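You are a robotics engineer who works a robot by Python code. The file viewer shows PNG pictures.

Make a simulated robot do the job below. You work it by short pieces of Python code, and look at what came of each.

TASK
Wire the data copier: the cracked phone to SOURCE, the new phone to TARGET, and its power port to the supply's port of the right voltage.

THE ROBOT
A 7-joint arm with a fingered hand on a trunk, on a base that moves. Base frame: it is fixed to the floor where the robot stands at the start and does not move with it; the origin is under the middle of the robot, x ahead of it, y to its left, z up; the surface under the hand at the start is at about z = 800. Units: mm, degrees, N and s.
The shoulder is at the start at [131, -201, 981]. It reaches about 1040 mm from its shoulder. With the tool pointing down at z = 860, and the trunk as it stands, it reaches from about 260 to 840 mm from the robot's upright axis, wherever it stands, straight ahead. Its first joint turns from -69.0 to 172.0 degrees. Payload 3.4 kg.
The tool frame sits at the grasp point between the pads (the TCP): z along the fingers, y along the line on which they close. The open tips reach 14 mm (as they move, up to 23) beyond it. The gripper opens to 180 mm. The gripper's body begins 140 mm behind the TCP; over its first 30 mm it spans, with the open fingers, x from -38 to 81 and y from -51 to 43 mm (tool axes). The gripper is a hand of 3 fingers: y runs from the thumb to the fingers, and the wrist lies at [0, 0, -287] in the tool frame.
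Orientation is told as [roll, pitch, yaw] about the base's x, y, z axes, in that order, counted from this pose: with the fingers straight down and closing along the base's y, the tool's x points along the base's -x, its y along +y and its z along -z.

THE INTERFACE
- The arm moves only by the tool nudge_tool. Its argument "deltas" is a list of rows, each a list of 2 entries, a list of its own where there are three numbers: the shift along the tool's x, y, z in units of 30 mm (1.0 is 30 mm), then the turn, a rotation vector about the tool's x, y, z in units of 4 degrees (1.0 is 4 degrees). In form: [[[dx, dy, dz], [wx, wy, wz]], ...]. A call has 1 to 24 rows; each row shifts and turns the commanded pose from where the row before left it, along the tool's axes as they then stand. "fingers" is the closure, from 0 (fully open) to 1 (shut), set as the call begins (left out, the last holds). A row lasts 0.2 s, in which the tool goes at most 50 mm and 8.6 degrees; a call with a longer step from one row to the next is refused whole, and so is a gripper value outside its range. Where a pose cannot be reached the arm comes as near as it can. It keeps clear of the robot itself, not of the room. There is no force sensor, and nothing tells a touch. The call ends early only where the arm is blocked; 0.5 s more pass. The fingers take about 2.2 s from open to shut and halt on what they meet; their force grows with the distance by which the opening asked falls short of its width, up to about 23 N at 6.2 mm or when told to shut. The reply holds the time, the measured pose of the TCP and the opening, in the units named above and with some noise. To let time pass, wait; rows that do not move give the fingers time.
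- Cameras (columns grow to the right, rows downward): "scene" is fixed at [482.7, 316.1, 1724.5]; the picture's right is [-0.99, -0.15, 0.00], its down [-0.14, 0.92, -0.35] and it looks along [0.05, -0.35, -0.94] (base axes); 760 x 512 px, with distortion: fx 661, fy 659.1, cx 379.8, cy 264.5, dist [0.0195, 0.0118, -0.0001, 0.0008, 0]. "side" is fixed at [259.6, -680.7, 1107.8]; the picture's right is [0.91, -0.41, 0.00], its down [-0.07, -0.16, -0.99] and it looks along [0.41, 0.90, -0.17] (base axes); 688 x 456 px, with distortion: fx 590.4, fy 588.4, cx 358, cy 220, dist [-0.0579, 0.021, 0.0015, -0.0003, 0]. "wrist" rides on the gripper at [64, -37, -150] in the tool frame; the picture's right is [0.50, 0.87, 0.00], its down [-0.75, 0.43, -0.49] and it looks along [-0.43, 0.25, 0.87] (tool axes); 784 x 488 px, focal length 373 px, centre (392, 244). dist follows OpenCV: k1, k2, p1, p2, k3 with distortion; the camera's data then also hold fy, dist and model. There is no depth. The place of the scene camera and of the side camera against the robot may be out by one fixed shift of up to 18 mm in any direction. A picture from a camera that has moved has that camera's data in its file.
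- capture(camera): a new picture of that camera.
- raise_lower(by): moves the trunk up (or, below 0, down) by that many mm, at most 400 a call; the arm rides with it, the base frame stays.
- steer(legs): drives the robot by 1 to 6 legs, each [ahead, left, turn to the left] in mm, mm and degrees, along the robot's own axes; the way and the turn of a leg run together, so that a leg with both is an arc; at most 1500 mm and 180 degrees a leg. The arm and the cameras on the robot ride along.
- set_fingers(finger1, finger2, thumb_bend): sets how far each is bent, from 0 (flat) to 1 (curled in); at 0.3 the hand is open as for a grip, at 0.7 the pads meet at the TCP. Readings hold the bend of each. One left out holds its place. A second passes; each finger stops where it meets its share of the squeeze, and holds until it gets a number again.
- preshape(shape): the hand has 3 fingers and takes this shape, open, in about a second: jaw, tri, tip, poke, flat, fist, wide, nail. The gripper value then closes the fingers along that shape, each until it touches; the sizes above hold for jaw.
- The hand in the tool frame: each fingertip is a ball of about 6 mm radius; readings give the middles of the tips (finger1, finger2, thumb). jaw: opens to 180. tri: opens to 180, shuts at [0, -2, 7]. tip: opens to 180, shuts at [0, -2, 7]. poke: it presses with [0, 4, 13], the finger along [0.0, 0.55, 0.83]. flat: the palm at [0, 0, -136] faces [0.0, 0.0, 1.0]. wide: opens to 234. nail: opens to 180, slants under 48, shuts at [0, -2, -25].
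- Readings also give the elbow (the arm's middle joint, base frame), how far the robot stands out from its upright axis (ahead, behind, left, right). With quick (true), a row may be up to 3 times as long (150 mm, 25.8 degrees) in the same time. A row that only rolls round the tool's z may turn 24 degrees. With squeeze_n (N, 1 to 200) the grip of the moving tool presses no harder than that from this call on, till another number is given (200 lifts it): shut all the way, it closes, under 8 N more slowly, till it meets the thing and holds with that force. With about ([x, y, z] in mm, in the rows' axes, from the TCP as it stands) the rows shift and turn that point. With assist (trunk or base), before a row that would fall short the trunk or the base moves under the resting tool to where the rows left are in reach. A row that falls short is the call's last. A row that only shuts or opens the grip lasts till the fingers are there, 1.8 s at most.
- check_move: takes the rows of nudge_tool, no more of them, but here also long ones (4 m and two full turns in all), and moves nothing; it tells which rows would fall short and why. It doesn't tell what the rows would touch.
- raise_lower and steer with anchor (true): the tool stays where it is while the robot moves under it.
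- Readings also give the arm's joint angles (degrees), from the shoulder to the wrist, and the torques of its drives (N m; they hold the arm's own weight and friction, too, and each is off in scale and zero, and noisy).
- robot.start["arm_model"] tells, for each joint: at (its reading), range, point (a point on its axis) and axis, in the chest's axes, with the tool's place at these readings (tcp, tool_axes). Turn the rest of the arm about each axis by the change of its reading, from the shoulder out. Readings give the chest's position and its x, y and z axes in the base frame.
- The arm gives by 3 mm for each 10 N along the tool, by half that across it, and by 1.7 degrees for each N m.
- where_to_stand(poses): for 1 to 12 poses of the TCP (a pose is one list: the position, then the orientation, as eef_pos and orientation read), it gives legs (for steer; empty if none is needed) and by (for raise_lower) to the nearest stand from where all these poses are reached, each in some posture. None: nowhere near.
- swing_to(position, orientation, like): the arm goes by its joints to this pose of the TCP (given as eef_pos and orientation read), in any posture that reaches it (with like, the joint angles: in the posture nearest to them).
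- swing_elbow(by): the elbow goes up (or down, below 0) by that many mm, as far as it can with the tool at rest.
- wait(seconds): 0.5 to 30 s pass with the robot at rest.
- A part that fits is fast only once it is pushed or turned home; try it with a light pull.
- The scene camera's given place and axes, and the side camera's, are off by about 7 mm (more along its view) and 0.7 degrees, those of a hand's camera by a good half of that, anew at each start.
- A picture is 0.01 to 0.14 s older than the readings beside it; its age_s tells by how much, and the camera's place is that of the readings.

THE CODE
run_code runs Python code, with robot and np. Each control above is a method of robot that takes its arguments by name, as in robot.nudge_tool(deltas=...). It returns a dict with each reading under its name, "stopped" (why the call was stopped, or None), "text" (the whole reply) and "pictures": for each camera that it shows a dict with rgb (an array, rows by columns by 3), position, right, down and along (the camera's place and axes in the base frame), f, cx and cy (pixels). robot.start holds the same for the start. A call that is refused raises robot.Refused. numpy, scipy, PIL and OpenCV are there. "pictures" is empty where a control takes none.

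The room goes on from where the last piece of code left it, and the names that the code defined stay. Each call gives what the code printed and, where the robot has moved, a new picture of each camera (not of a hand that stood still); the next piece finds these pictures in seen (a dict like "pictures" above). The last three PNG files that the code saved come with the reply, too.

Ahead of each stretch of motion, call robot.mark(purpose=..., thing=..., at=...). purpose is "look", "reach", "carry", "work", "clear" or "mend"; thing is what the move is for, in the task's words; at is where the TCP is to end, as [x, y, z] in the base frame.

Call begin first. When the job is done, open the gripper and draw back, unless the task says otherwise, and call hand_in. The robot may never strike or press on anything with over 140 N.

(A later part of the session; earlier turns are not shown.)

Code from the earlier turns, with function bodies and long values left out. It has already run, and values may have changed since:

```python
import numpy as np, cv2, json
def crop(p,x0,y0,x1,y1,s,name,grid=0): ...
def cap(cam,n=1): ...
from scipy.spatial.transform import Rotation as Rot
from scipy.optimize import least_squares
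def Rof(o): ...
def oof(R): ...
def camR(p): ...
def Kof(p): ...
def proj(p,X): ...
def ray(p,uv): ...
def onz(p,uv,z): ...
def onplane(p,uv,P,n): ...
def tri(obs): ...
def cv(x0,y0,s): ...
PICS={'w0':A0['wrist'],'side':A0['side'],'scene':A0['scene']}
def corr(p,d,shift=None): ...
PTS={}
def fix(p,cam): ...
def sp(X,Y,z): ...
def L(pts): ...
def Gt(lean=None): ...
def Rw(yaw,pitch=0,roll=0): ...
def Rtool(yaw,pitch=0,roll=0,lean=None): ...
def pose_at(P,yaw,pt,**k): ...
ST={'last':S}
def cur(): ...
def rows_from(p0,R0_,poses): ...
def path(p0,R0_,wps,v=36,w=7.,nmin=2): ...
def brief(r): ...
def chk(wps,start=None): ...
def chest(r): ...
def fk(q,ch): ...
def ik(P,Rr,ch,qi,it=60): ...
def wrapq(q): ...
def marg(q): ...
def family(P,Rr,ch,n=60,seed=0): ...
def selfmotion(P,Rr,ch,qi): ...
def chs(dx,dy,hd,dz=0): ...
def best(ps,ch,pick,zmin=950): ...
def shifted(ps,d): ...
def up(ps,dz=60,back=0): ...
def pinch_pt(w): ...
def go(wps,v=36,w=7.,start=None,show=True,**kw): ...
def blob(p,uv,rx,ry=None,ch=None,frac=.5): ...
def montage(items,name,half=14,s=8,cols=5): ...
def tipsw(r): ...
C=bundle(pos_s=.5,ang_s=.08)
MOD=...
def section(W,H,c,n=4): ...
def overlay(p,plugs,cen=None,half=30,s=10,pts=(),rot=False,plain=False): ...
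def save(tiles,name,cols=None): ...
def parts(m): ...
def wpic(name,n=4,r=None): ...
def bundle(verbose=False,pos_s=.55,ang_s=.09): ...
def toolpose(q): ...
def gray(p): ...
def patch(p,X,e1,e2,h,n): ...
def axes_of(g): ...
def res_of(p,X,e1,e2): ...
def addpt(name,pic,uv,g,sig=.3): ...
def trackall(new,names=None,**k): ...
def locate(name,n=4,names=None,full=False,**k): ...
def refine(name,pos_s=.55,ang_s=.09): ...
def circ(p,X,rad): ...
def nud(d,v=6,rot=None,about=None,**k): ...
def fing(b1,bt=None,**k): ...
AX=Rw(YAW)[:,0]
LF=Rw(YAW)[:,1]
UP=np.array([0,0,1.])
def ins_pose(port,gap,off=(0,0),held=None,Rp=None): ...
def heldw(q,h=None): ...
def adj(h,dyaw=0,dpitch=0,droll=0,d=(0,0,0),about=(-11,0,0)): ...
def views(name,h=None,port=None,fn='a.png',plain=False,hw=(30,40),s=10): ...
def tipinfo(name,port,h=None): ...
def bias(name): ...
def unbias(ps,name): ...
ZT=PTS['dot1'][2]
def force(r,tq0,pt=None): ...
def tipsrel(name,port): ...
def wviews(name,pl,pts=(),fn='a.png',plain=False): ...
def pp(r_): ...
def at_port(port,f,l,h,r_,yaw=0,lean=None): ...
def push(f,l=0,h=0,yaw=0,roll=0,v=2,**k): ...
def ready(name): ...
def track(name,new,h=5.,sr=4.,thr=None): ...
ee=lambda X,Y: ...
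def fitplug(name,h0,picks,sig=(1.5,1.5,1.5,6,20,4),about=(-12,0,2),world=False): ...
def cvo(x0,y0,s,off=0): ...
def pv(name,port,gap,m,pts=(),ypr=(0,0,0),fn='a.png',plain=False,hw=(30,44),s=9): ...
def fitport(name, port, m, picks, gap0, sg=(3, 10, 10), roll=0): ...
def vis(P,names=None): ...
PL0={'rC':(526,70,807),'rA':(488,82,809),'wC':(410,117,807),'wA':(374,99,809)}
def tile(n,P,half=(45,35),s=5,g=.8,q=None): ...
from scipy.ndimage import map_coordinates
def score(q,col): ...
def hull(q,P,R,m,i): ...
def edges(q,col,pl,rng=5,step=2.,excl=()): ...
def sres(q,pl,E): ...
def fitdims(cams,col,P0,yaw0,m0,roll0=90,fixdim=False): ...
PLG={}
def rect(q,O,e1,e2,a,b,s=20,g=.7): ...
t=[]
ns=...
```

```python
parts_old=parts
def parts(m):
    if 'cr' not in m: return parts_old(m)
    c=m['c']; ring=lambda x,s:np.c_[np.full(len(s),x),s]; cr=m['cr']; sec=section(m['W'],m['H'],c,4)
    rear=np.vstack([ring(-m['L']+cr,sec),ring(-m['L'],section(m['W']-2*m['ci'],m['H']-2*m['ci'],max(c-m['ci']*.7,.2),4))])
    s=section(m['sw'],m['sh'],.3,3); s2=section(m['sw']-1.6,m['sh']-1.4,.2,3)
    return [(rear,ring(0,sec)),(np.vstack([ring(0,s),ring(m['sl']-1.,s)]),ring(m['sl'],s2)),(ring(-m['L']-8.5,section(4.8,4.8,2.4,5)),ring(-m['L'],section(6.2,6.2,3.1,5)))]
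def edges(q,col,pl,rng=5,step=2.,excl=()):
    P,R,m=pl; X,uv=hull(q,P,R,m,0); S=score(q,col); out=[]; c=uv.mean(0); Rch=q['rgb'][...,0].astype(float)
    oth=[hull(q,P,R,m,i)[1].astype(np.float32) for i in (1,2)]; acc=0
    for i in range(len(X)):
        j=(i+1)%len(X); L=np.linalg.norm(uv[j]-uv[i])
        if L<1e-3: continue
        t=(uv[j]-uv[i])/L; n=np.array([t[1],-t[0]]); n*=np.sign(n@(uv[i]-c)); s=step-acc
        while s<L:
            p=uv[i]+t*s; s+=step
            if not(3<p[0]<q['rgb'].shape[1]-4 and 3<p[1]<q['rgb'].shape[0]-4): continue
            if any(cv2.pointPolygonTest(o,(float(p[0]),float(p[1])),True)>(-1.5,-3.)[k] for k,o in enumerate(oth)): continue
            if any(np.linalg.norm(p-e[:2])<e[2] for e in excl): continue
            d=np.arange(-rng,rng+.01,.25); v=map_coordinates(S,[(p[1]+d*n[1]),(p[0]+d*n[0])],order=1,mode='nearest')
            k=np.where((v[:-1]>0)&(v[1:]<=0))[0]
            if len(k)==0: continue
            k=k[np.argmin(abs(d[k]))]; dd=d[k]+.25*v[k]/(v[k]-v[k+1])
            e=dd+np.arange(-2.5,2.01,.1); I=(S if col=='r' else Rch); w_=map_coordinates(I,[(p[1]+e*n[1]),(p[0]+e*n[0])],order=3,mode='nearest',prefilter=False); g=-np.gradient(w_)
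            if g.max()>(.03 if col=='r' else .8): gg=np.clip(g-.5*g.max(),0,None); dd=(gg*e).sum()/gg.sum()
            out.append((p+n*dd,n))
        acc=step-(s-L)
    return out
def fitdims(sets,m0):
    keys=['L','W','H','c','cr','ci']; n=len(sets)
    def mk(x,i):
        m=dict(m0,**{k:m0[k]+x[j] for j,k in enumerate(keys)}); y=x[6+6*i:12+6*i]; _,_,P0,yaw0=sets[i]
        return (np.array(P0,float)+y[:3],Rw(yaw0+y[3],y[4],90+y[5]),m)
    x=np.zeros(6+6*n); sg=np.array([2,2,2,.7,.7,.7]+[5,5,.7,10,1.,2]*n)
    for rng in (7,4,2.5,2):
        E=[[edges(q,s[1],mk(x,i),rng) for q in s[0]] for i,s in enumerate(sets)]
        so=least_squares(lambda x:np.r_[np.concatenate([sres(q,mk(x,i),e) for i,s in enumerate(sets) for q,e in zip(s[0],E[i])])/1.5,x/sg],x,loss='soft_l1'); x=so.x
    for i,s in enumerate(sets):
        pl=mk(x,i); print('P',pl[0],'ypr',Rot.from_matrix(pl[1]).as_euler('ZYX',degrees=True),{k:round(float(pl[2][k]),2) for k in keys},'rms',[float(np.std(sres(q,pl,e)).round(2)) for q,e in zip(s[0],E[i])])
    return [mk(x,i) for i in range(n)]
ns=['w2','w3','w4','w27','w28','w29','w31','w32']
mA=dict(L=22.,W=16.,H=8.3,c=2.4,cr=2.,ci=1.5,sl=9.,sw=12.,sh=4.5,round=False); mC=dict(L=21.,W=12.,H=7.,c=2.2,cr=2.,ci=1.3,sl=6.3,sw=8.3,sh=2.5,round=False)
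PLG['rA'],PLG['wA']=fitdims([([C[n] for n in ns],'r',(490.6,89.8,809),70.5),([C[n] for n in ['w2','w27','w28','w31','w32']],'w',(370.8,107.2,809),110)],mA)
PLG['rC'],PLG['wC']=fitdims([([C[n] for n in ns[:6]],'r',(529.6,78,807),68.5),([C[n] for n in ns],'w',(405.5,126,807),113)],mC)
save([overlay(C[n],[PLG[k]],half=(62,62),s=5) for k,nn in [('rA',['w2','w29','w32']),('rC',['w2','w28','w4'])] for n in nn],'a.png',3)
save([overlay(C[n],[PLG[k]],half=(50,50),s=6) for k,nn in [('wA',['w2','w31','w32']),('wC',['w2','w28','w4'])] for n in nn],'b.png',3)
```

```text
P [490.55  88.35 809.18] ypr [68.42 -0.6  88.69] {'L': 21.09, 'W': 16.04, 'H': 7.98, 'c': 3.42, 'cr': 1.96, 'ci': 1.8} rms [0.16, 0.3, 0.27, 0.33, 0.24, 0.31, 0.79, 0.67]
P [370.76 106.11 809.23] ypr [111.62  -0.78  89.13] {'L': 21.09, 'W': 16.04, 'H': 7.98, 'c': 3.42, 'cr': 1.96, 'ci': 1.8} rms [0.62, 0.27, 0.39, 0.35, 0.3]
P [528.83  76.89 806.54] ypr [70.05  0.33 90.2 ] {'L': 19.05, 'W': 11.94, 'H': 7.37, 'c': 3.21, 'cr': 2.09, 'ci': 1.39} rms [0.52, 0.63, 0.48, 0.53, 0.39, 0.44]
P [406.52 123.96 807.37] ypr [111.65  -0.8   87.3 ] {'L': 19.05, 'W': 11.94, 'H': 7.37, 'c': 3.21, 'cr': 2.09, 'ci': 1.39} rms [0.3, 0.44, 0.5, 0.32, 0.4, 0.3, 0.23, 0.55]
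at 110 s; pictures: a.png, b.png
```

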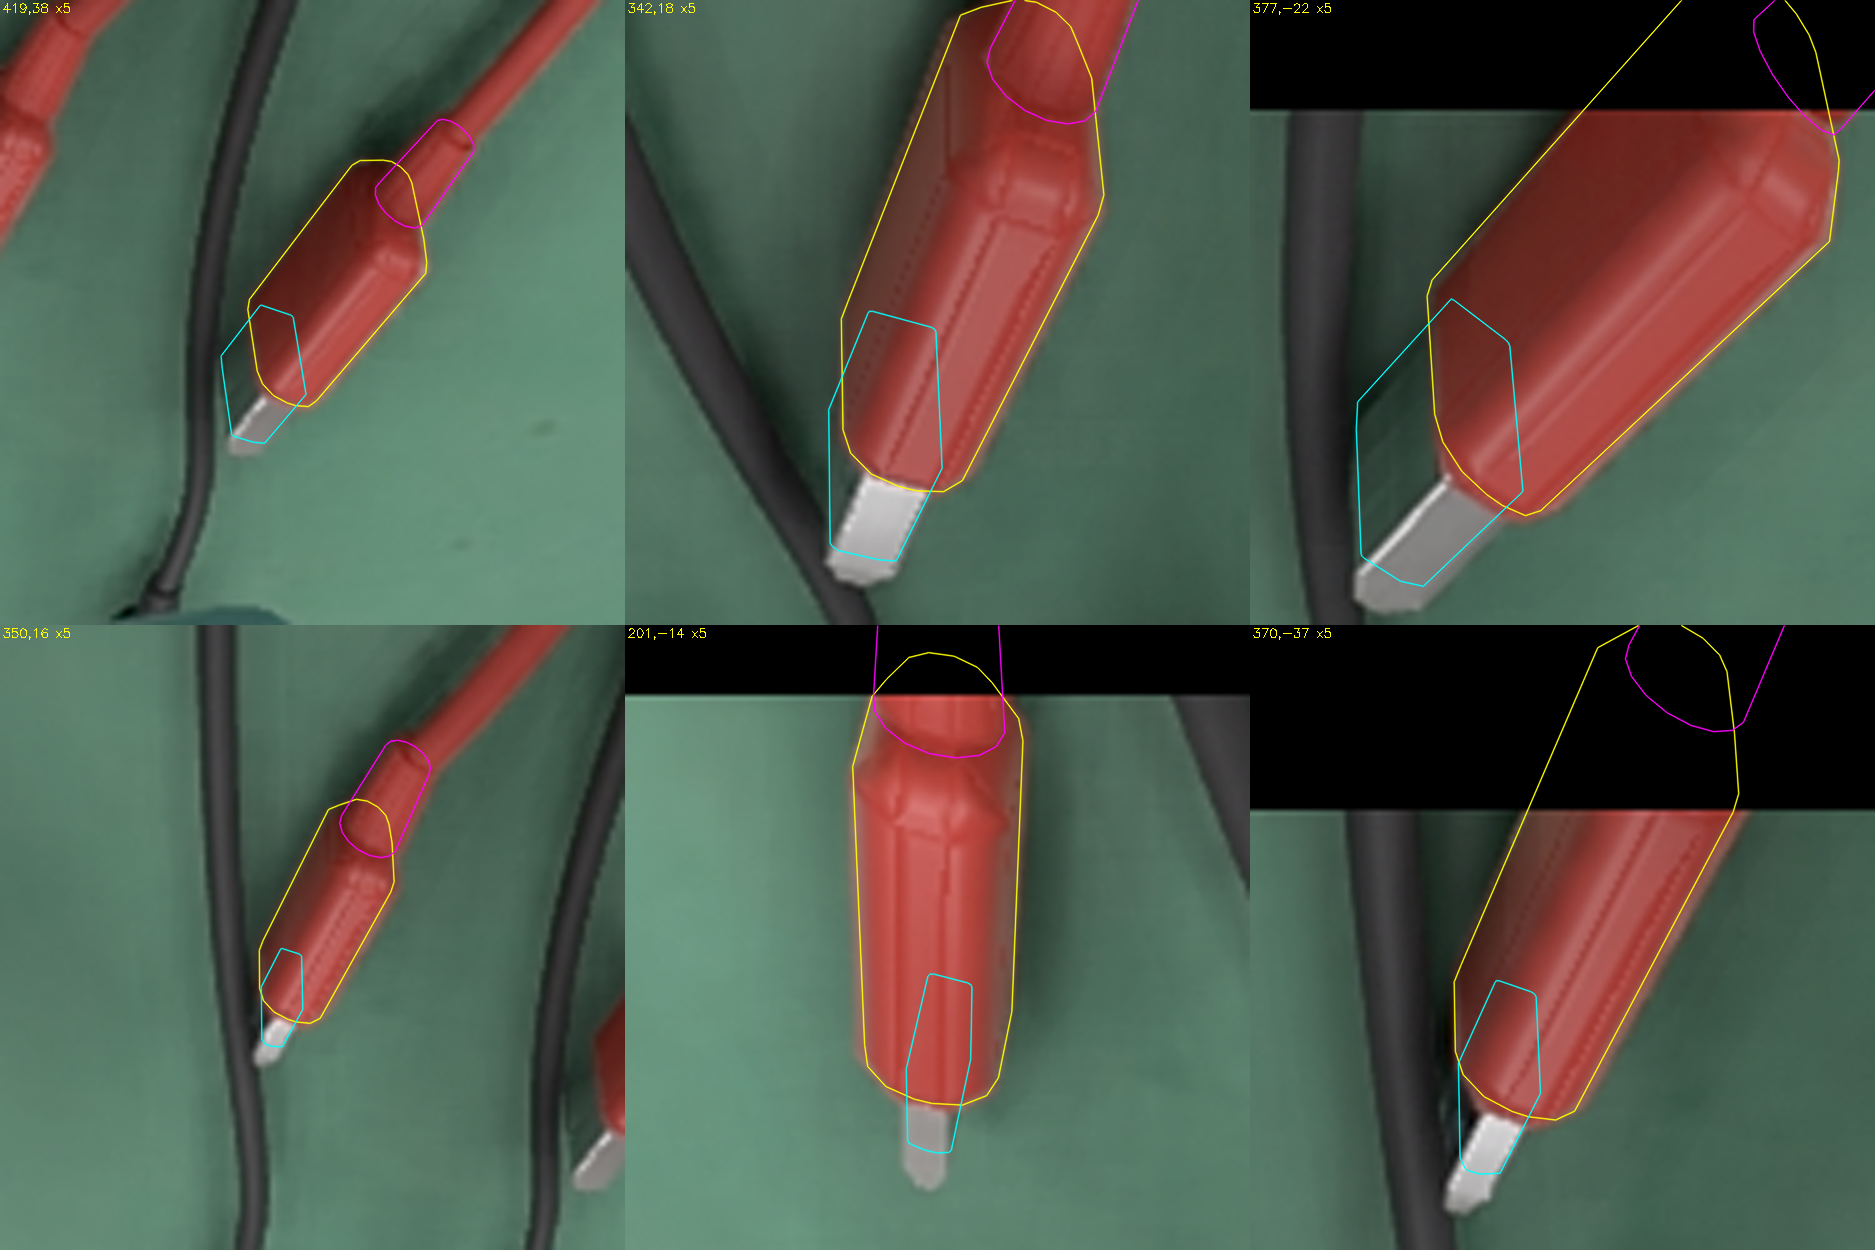

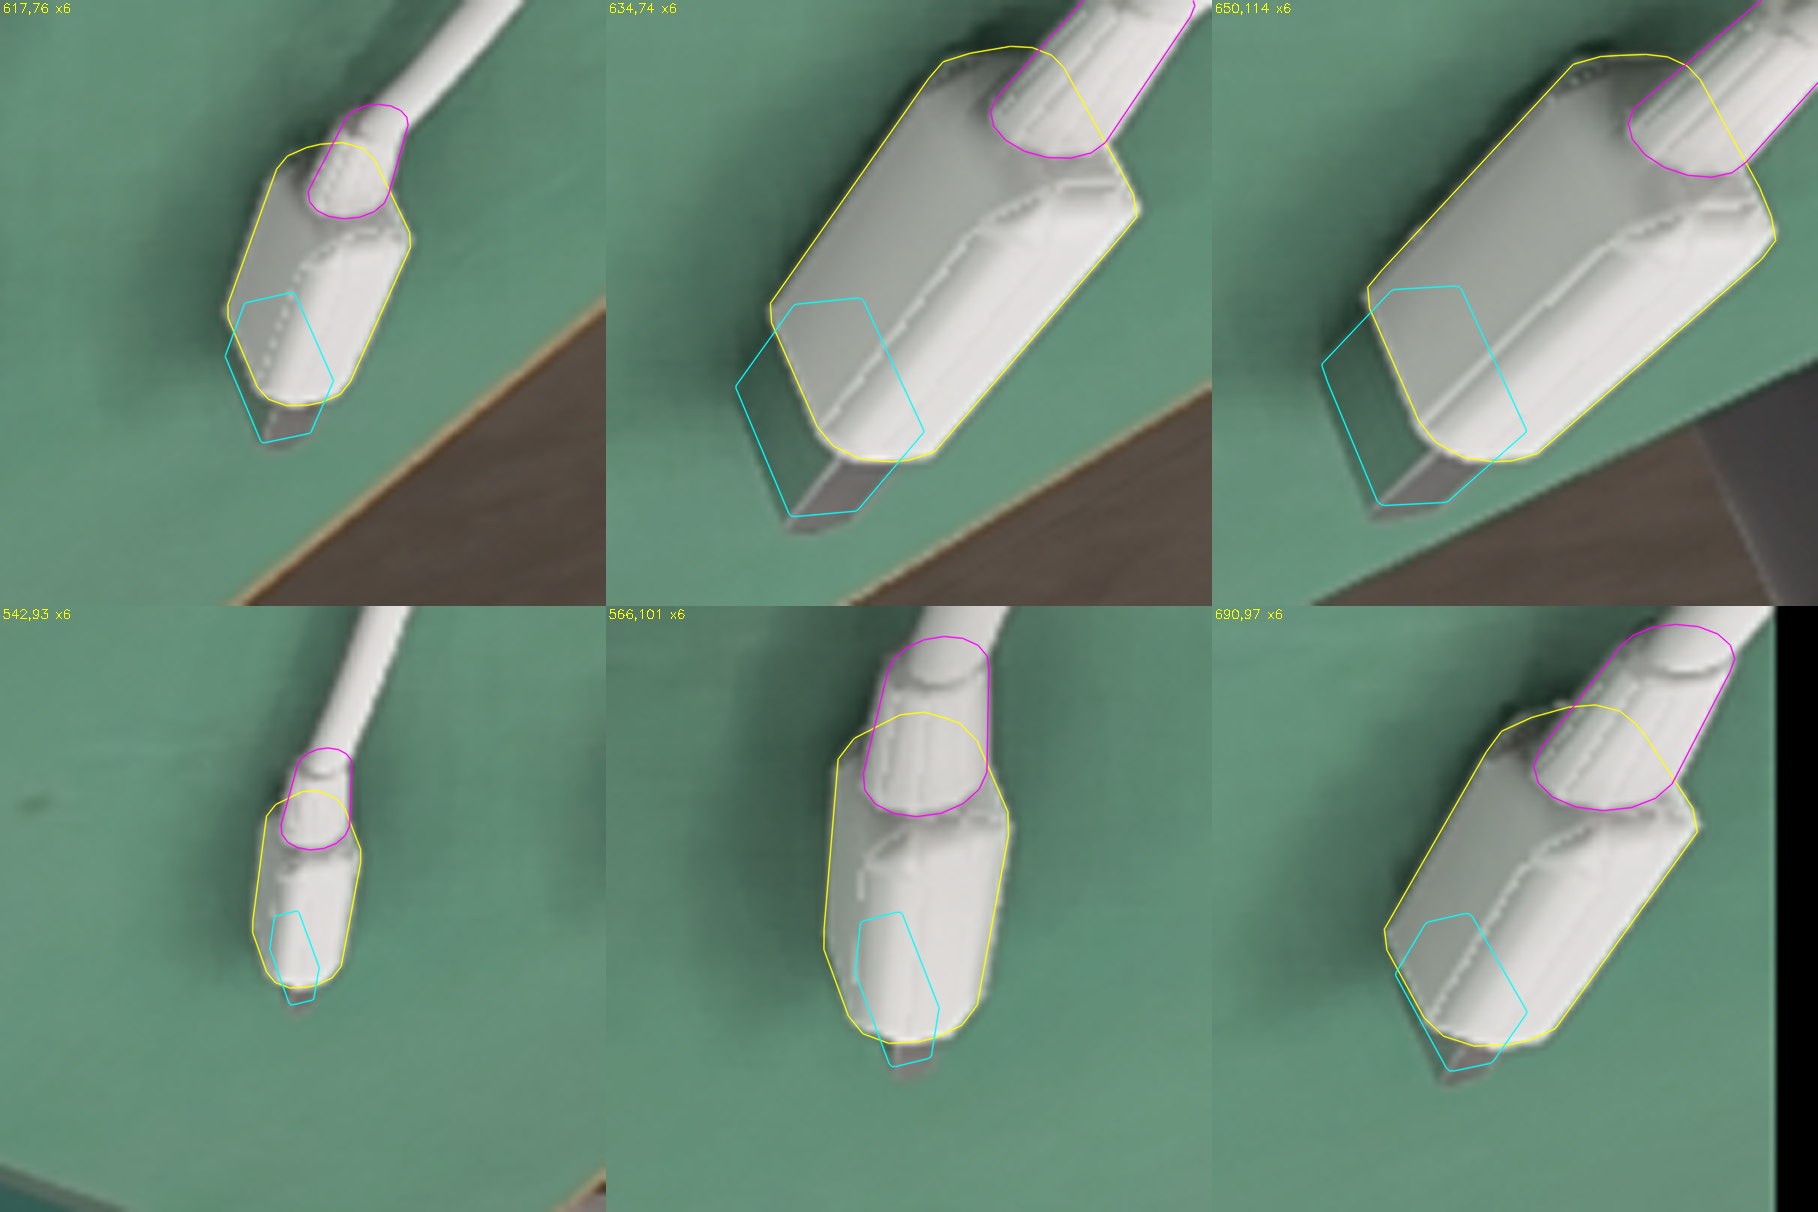

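```python
MOD['A']=dict(PLG['rA'][2],sl=11.2); MOD['C']=dict(PLG['rC'][2],sl=8.0)
for k in PLG: PLG[k]=(PLG[k][0],PLG[k][1],MOD[k[1]])
def head(pl): a=pl[1][:,0]; return float(np.degrees(np.arctan2(a[1],a[0])))
def by(pl,f,l,z,r_,lean=25,dyaw=0,roll=0):
    y=head(pl); P=pl[0]+Rw(y)@np.array([f,l,0]); P[2]=ZT+z
    return pose_at(P,y+dyaw,pp(r_),lean=lean,roll=roll)
LK=by(PLG['rA'],-14,3.8,32,19.)
chk([LK,by(PLG['rA'],-14,12,7,19.),at_port('ptgt',-20,0,0,14,lean=25)],ST['cmd']) if 0 else None
print(robot.check_move(deltas=rows_from(*ST['cmd'],[LK,by(PLG['rA'],-14,12,7,19.),at_port('ptgt',-20,0,0,14,lean=25)]))['text'])
robot.mark(purpose='clear',thing='power cable plug at the copier',at=(ST['cmd'][0]-AX*18+UP*25).tolist())
r=push(-4.8,0,0,v=5,show=False)
r=fing(0.648)
P,R=ST['cmd']
mid=pose_at((600,88,872),32,pp(19),lean=22)
robot.mark(purpose='reach',thing='red data cable, big plug',at=LK[0].tolist())
r=go([(P-AX*12+UP*22,R),mid,LK],v=30,w=6.5)
locate('w50')
save([overlay(C['w50'],[PLG['rA']],half=(70,70),s=6,pts=list(tipsrel('w50','pin')))],'a.png')
```

```text
every row is in reach
fingertips at the last pose, as now bent (base frame): [[681.0, 206.0, 839.0], [800.0, 191.0, 912.0], [686.0, 188.0, 841.0]]
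rows 2 err [-2.88 -2.54 -0.84] [0.15 0.45 0.01]
bend [0.64, 0.08, 0.64] tips [[18.7, 8.2, 7.2], [0.4, -19.9, 8.2]] centres 33.55 tq [27.98, -0.34, 7.57, 0.1, 0.51, -0.09, -0.05] None
rows 15 err [-1.22 -1.3   2.46] [ 0.42  0.02 -0.08]
{'stopped': None, 'clock': 115.6, 'eef_pos': [482.7, 80.6, 846.0], 'orientation': [13.5, -21.7, 35.7], 'bend': [0.64, 0.08, 0.64], 'fingertips': [[18.7, 8.2, 7.2], [-109.7, 63.8, -8.4], [0.4, -19.9, 8.2]], 'joint angles': [108.8, 57.2, -67.5, 88.6, -77.5, 89.2, 84.7], 'joint torques': [20.08, 0.43, 9.13, -0.7, 0.86, -0.12, -0.08], 'elbow': [165.4, -225.4, 977.0]}
w50 [('ptgt', 0.98, [-0.8, -0.7]), ('cV', 0.99, [-0.0, -0.9]), ('c12', 0.99, [-0.1, -0.9]), ('cAR', 0.93, [-0.2, -0.7])]
cost 3.4 n 4
w50 tool [482.06  80.8  846.96] minus cmd [-1.86 -1.1   3.42] [ 0.38 -0.02  0.08]
tips rel port [[-232.4, -8.6, -5.4], [-200.0, -17.0, -5.6]]
at 116 s; pictures: scene, wrist, side, a.png
```

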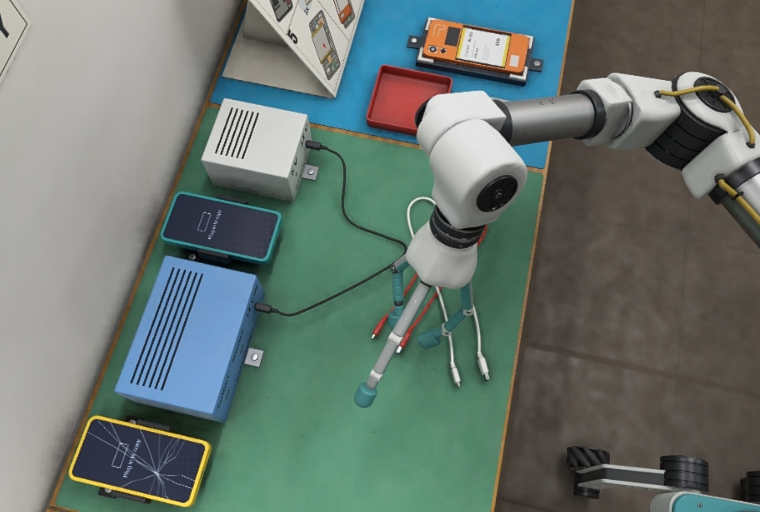

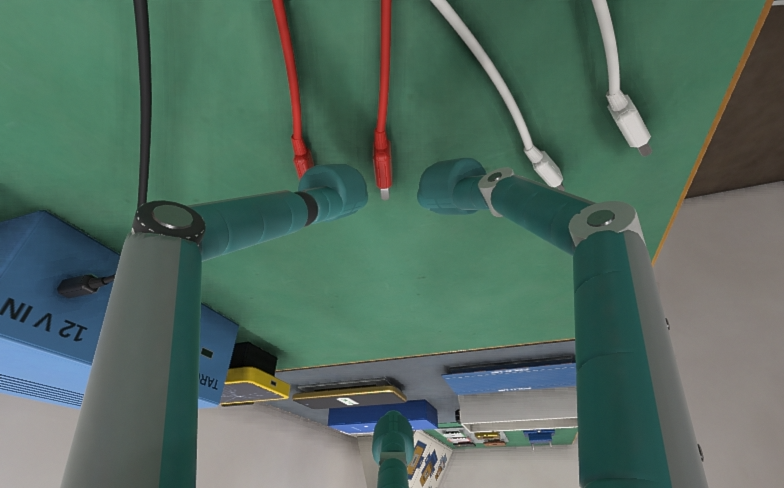

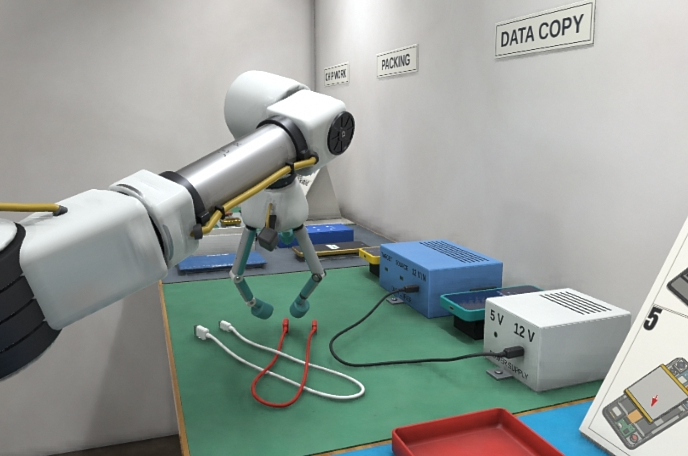

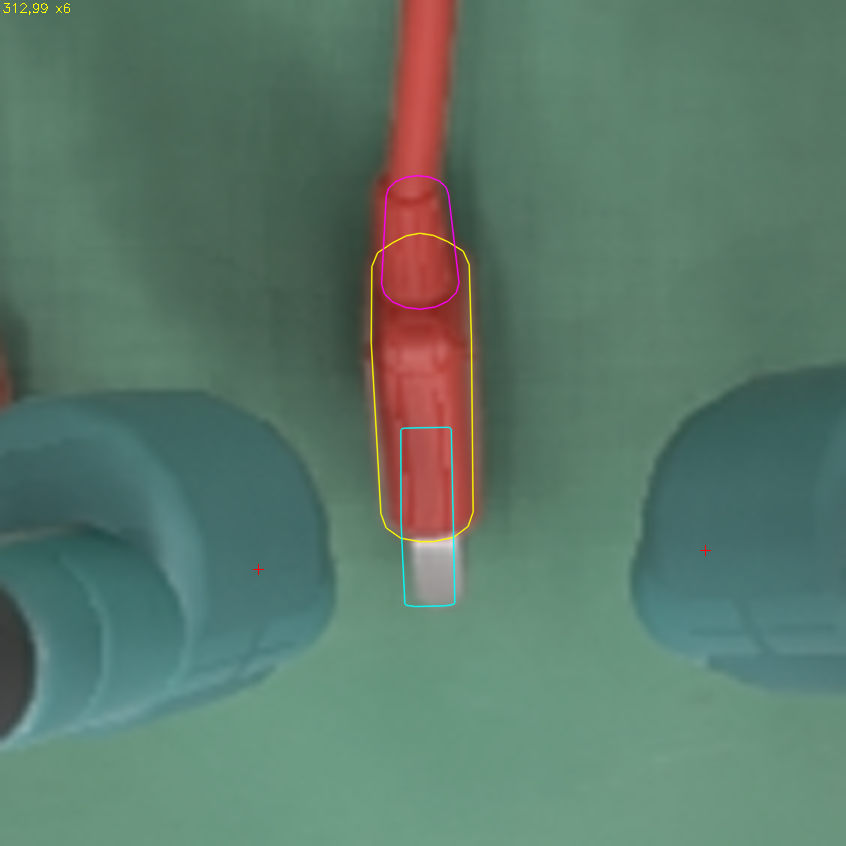

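```python
def fitpose(names,col,pl,sg=(4,4,.4,10,.7,1.),picks=(),rngs=(7,4,2.5,2),excl=(),about=(-10,0,0),quiet=False):
    cams=[C[n] if isinstance(n,str) else n for n in names]; P0,R0,m=pl; y0=head(pl); B=Rw(y0); ab=np.array(about,float)
    def mk(x):
        R=B@Rw(x[3],x[4],x[5])@B.T@R0; return (P0+R0@ab+B@x[:3]-R@ab,R,m)
    def pr(x):
        P,R,_=mk(x); r=[]
        for q,pt,uv,s in picks:
            u=proj(C[q] if isinstance(q,str) else q,P+R@np.array(pt,float))[0]; r+=[(u[i]-uv[i])/s for i in (0,1) if uv[i] is not None]
        return np.array(r)
    x=np.zeros(6)
    for rng in rngs:
        E=[edges(q,col,mk(x),rng,excl=excl) for q in cams]
        so=least_squares(lambda x:np.r_[np.concatenate([sres(q,mk(x),e) for q,e in zip(cams,E)]+[np.zeros(0)])/1.2,pr(x),x/np.array(sg)],x,loss='soft_l1'); x=so.x
    pl=mk(x)
    if not quiet: print('dx',x,'P',pl[0],'ypr',Rot.from_matrix(pl[1]).as_euler('ZYX',degrees=True),'n',[len(e) for e in E],'rms',[float(np.std(sres(q,pl,e)).round(2)) for q,e in zip(cams,E)],'picks',pr(x).round(1),'sd',np.sqrt(np.diag(np.linalg.inv(so.jac.T@so.jac))))
    return pl
def tipsin(name,pl):
    P,R=toolpose(C[name]); T=P+PICS[name]['tips'][[0,2]]@R.T; d=(T-pl[0])@Rw(head(pl)); print('tips (fwd,left,up) from plug front',d.round(1).tolist(),'over mat',(T[:,2]-ZT).round(1)); return T
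w=cvo(312,99,6)
PLG['rA']=fitpose(['w50'],'r',PLG['rA'],picks=[('w50',(10.5,6,0),w(437,None),.4),('w50',(-29.5,0,0),w(412,None),.6)])
tipsin('w50',PLG['rA'])
pl=PLG['rA']
wps=[unbias(by(pl,-13.5,3.6,20,19.3),'w50'),unbias(by(pl,-13.5,3.9,13,19.3),'w50'),unbias(by(pl,-13.5,6.5,12.7,19.3),'w50'),unbias(by(pl,-13.5,11.5,16,19.3),'w50'),unbias(by(pl,-13.5,16.5,19,19.3),'w50')]
robot.mark(purpose='work',thing='red data cable, big plug: roll it flat',at=wps[-1][0].tolist())
r=go(wps,v=4.,w=3)
locate('w51')
y=head(pl); flat=(np.r_[(pl[0]+Rw(y)@[0,12,0])[:2],ZT+4.],Rw(y),MOD['A'])
T=tipsin('w51',flat)
wviews('w51',flat,list(T))
```

```text
dx [-0.73  0.16 -0.02  1.42  0.   -0.13] P [489.91  87.81 809.17] ypr [69.83 -0.59 88.56] n [37] rms [0.18] picks [0.1 0.3] sd [1.5  0.09 0.4  0.39 0.7  0.77]
tips (fwd,left,up) from plug front [[-16.7, 21.6, 26.1], [-15.5, -11.9, 25.9]] over mat [34.3 34.1]
rows 12 err [-0.29 -0.69  0.22] [ 0.47  0.13 -0.4 ]
{'stopped': None, 'clock': 118.3, 'eef_pos': [473.3, 86.6, 827.4], 'orientation': [13.3, -21.4, 36.8], 'bend': [0.64, 0.08, 0.64], 'fingertips': [[18.7, 8.2, 7.2], [-109.7, 63.8, -8.4], [0.4, -19.9, 8.2]], 'joint angles': [106.9, 58.0, -67.6, 91.2, -78.1, 87.6, 84.8], 'joint torques': [20.62, 1.62, 9.39, -0.1, 0.85, -0.16, 0.0], 'elbow': [160.7, -227.9, 969.1]}
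w51 [('cER', 0.87, [0.2, -1.0]), ('dot4', 0.88, [-0.2, 0.2])]
cost 1.6 n 2
w51 tool [473.24  86.04 828.26] minus cmd [-0.35 -1.25  1.08] [ 0.41  0.01 -0.36]
tips (fwd,left,up) from plug front [[-15.2, 19.6, 11.6], [-13.4, -13.9, 11.5]] over mat [15.6 15.5]
at 118 s; pictures: scene, wrist, side, a.png
```

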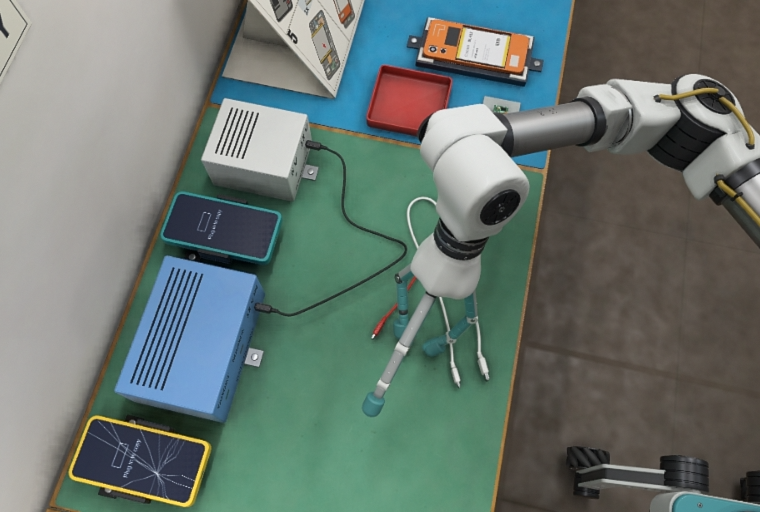

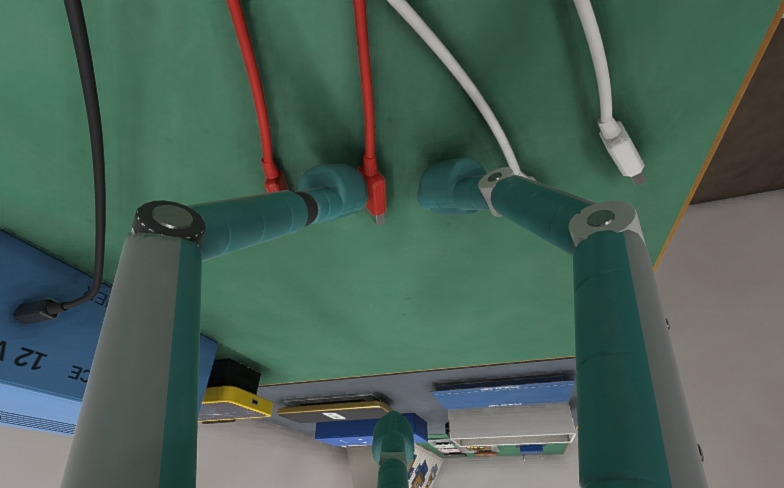

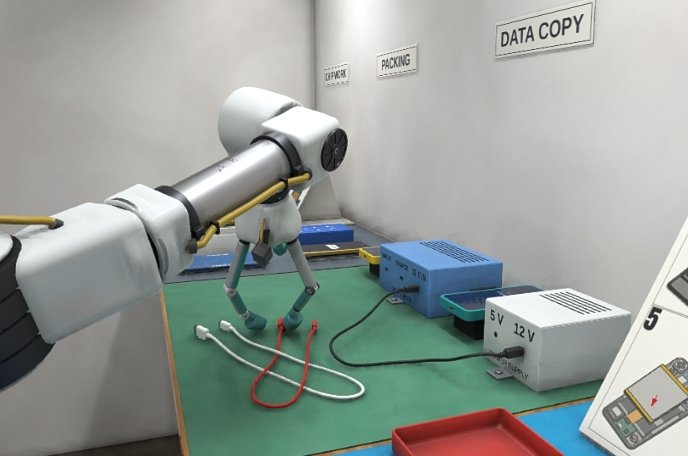

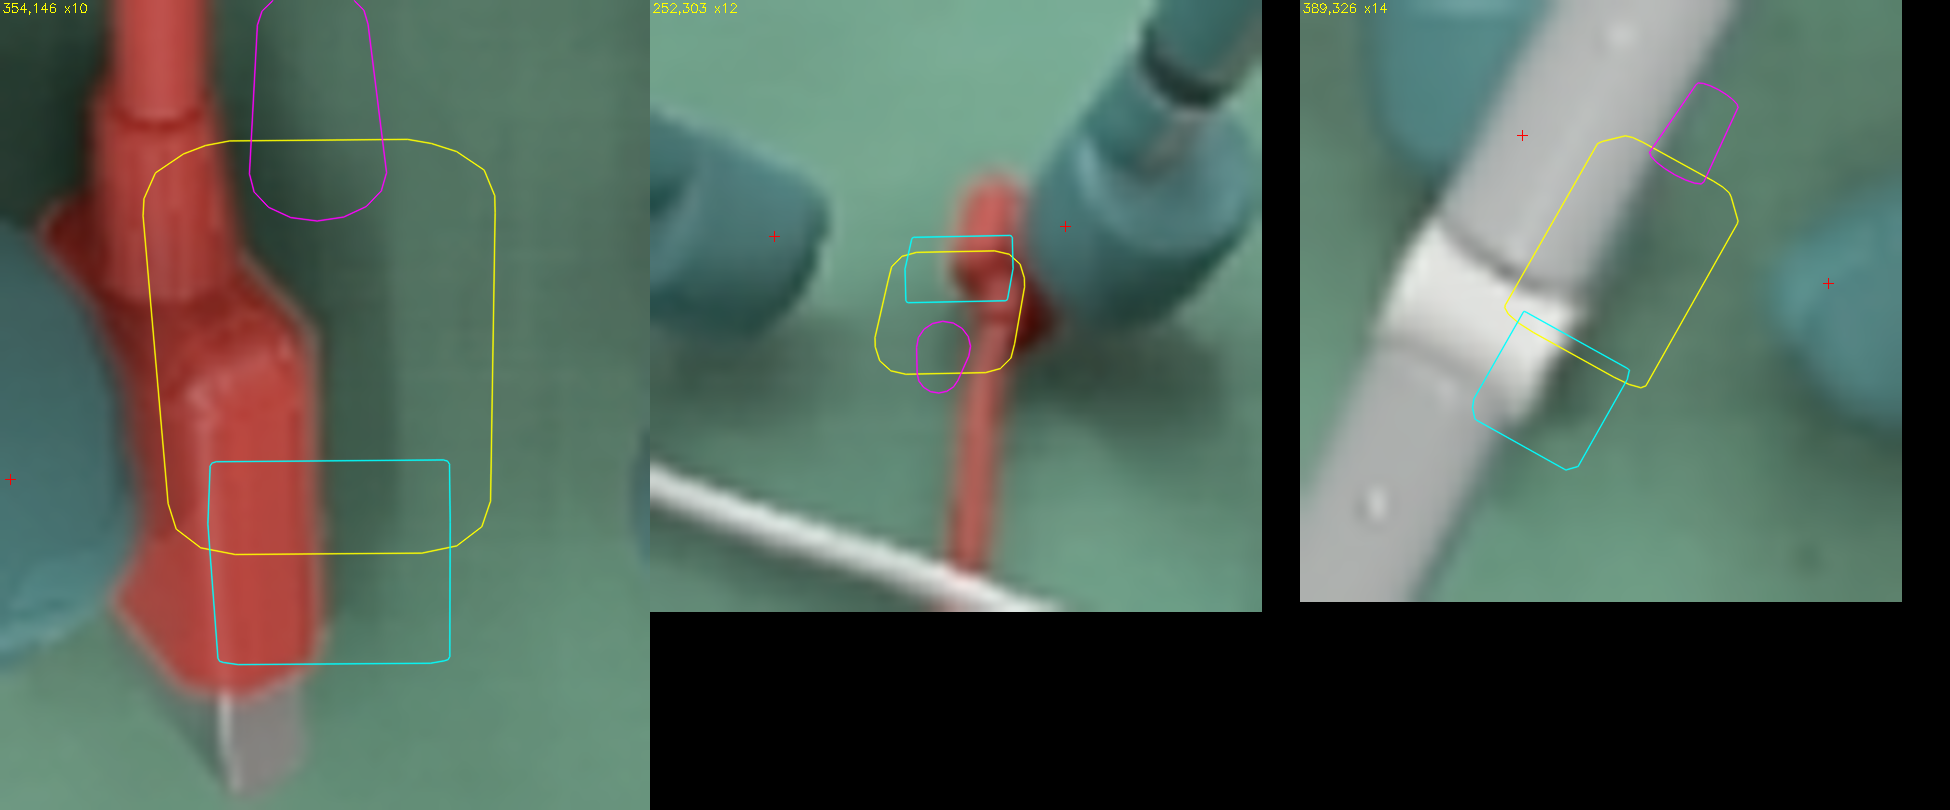

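```python
pl=PLG['rA']; y=head(pl)
g=(np.r_[(pl[0]+Rw(y)@[0,4.5,0])[:2],ZT+8.8],Rw(y,0,58),MOD['A'])
g=fitpose(['w51'],'r',g,sg=(3,3,1,5,3,15),excl=[np.array([352,190,22])])
T=tipsin('w51',g)
sq,cq=ready('w51'); s0,c0=ready('w49')
save([overlay(C['w51'],[g],half=(35,45),s=8,pts=T),overlay(C['w51'],[PLG['rC']],half=(35,45),s=8),overlay(C['w50'],[PLG['rC']],half=(35,45),s=8)],'a.png')
def cr(q,x0,y0,x1,y1,s): return cv2.resize(q['rgb'][y0:y1,x0:x1],None,fx=s,fy=s,interpolation=cv2.INTER_CUBIC)
save([cr(s0,220,300,380,420,6),cr(sq,220,300,380,420,6)],'b.png')
```

```text
dx [ 0.8   0.87  0.09 -0.16  0.23  0.74] P [485.17  90.41 809.85] ypr [69.68  0.23 58.74] n [21] rms [0.08] picks [] sd [1.18 0.48 0.96 1.93 2.81 5.46]
tips (fwd,left,up) from plug front [[-16.1, 26.2, 6.8], [-14.2, -7.3, 6.6]] over mat [15.6 15.5]
at 118 s; pictures: a.png, b.png
```

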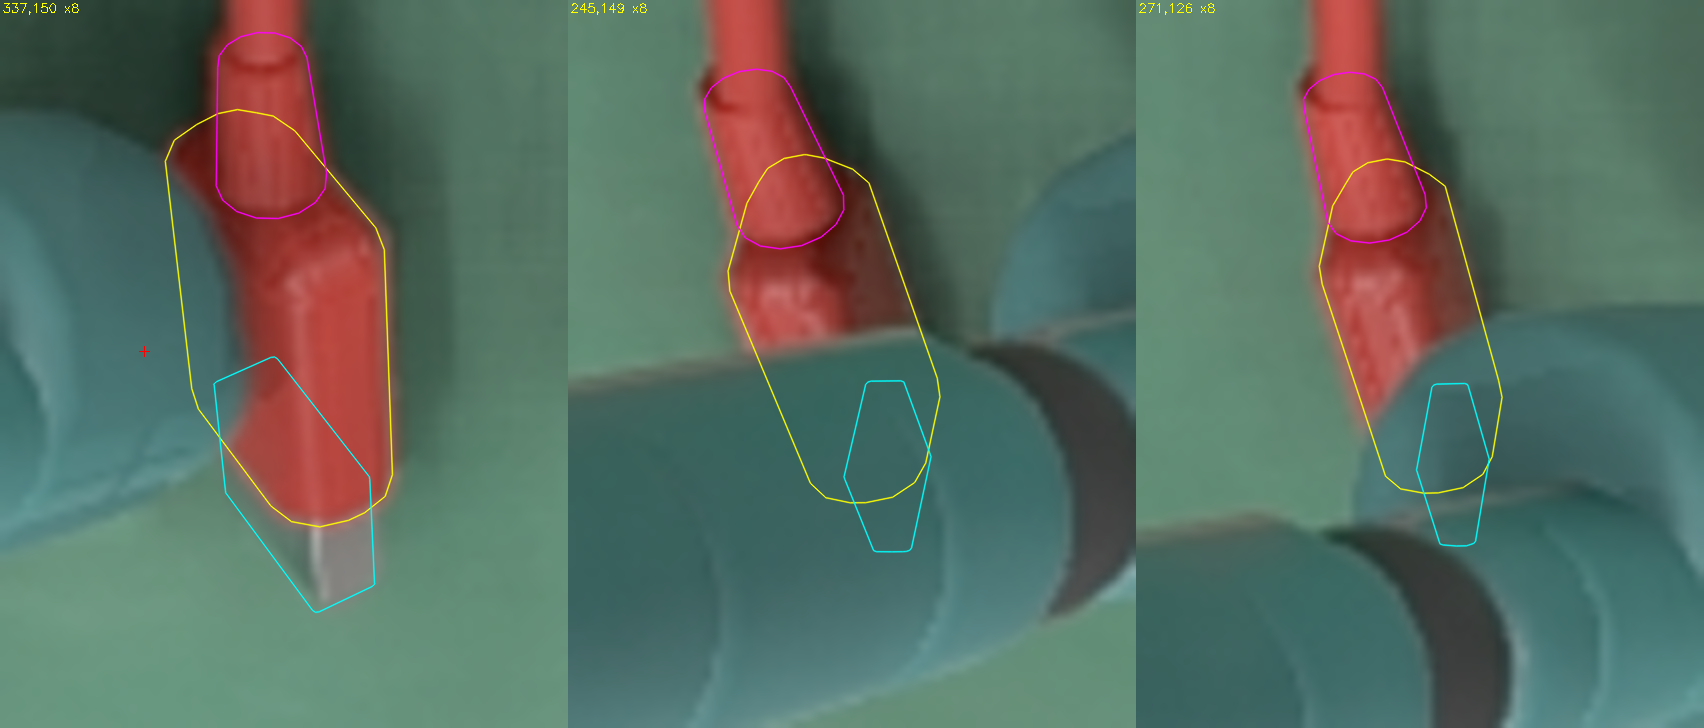

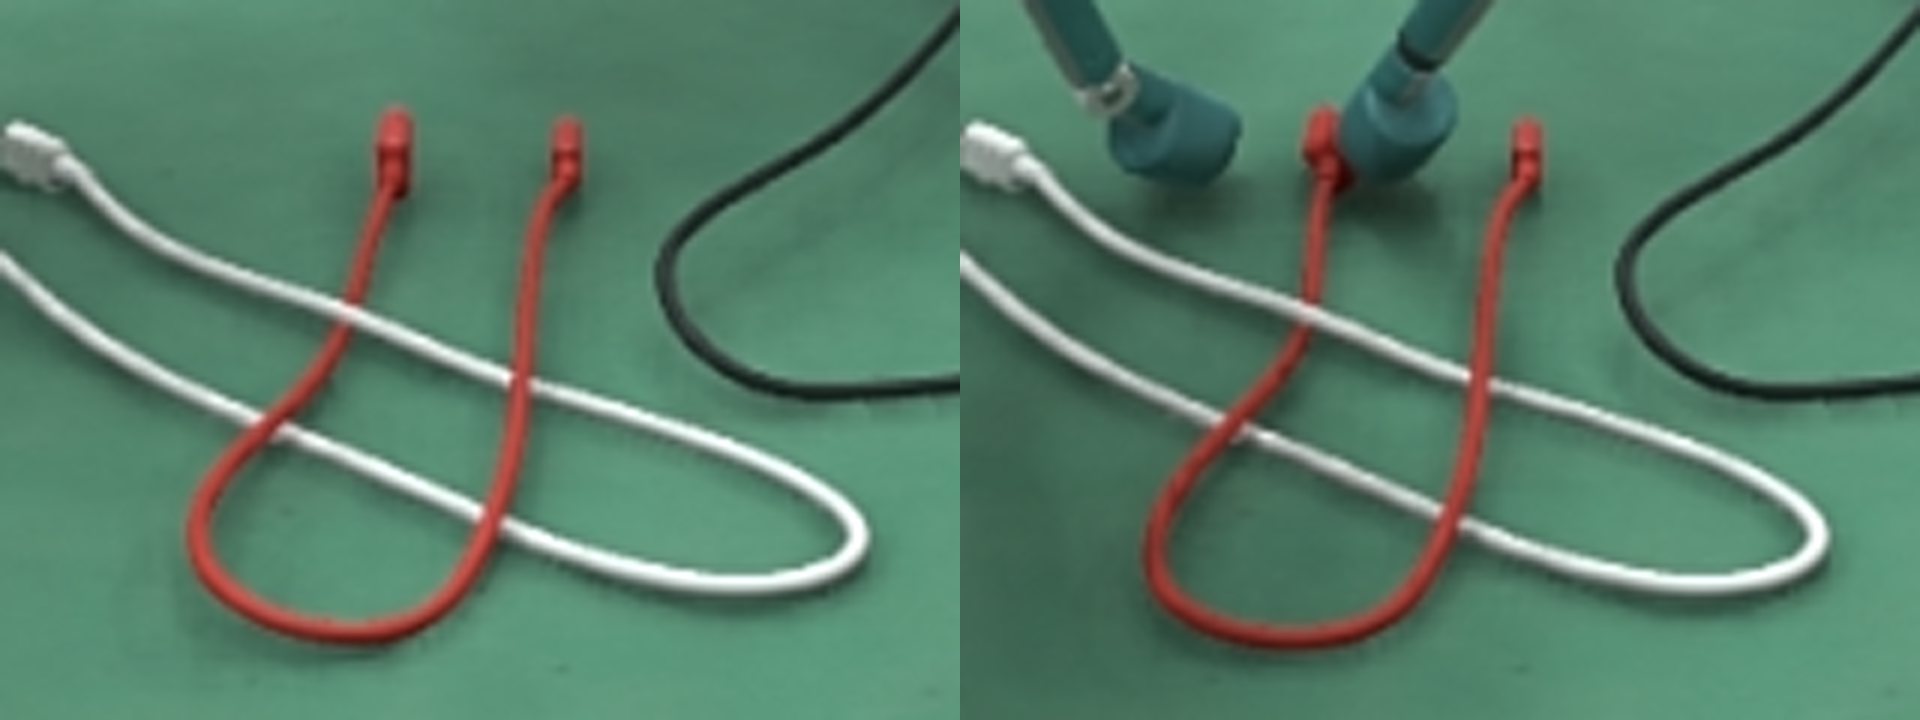

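```python
B=Rw(head(PLG['rA']))
r=nud(B@[0,9.5,0.3],v=3.5)
locate('w52')
g2=(np.r_[(g[0]+B@[0,5.5,0])[:2],ZT+6],Rw(y,0,18),MOD['A'])
T=tipsin('w52',g2)
wviews('w52',g2,list(T))
sq,cq=ready('w52'); save([cr(s0,220,300,380,420,6),cr(sq,220,300,380,420,6)],'b.png')
```

```text
rows 5 err [-0.47 -0.06  0.52] [ 0.45 -0.   -0.33]
{'stopped': None, 'clock': 119.6, 'eef_pos': [464.2, 90.5, 828.0], 'orientation': [13.2, -21.5, 36.9], 'bend': [0.64, 0.08, 0.64], 'fingertips': [[18.7, 8.2, 7.2], [-109.7, 63.8, -8.4], [0.4, -19.9, 8.2]], 'joint angles': [106.7, 58.8, -67.3, 93.2, -77.9, 87.4, 86.0], 'joint torques': [19.1, 1.49, 9.68, -0.34, 0.84, -0.28, -0.03], 'elbow': [155.8, -229.3, 968.3]}
w52 [('cCE', 0.98, [0.6, -0.6]), ('cER', 0.89, [0.5, -0.7]), ('dot4', 0.84, [-0.2, 0.3])]
cost 1.0 n 3
w52 tool [463.62  89.41 828.77] minus cmd [-1.06 -1.16  1.29] [ 0.45 -0.05 -0.39]
tips (fwd,left,up) from plug front [[-16.1, 30.9, 10.1], [-14.4, -2.6, 10.0]] over mat [16.1 16. ]
at 120 s; pictures: scene, wrist, side, a.png, b.png
```

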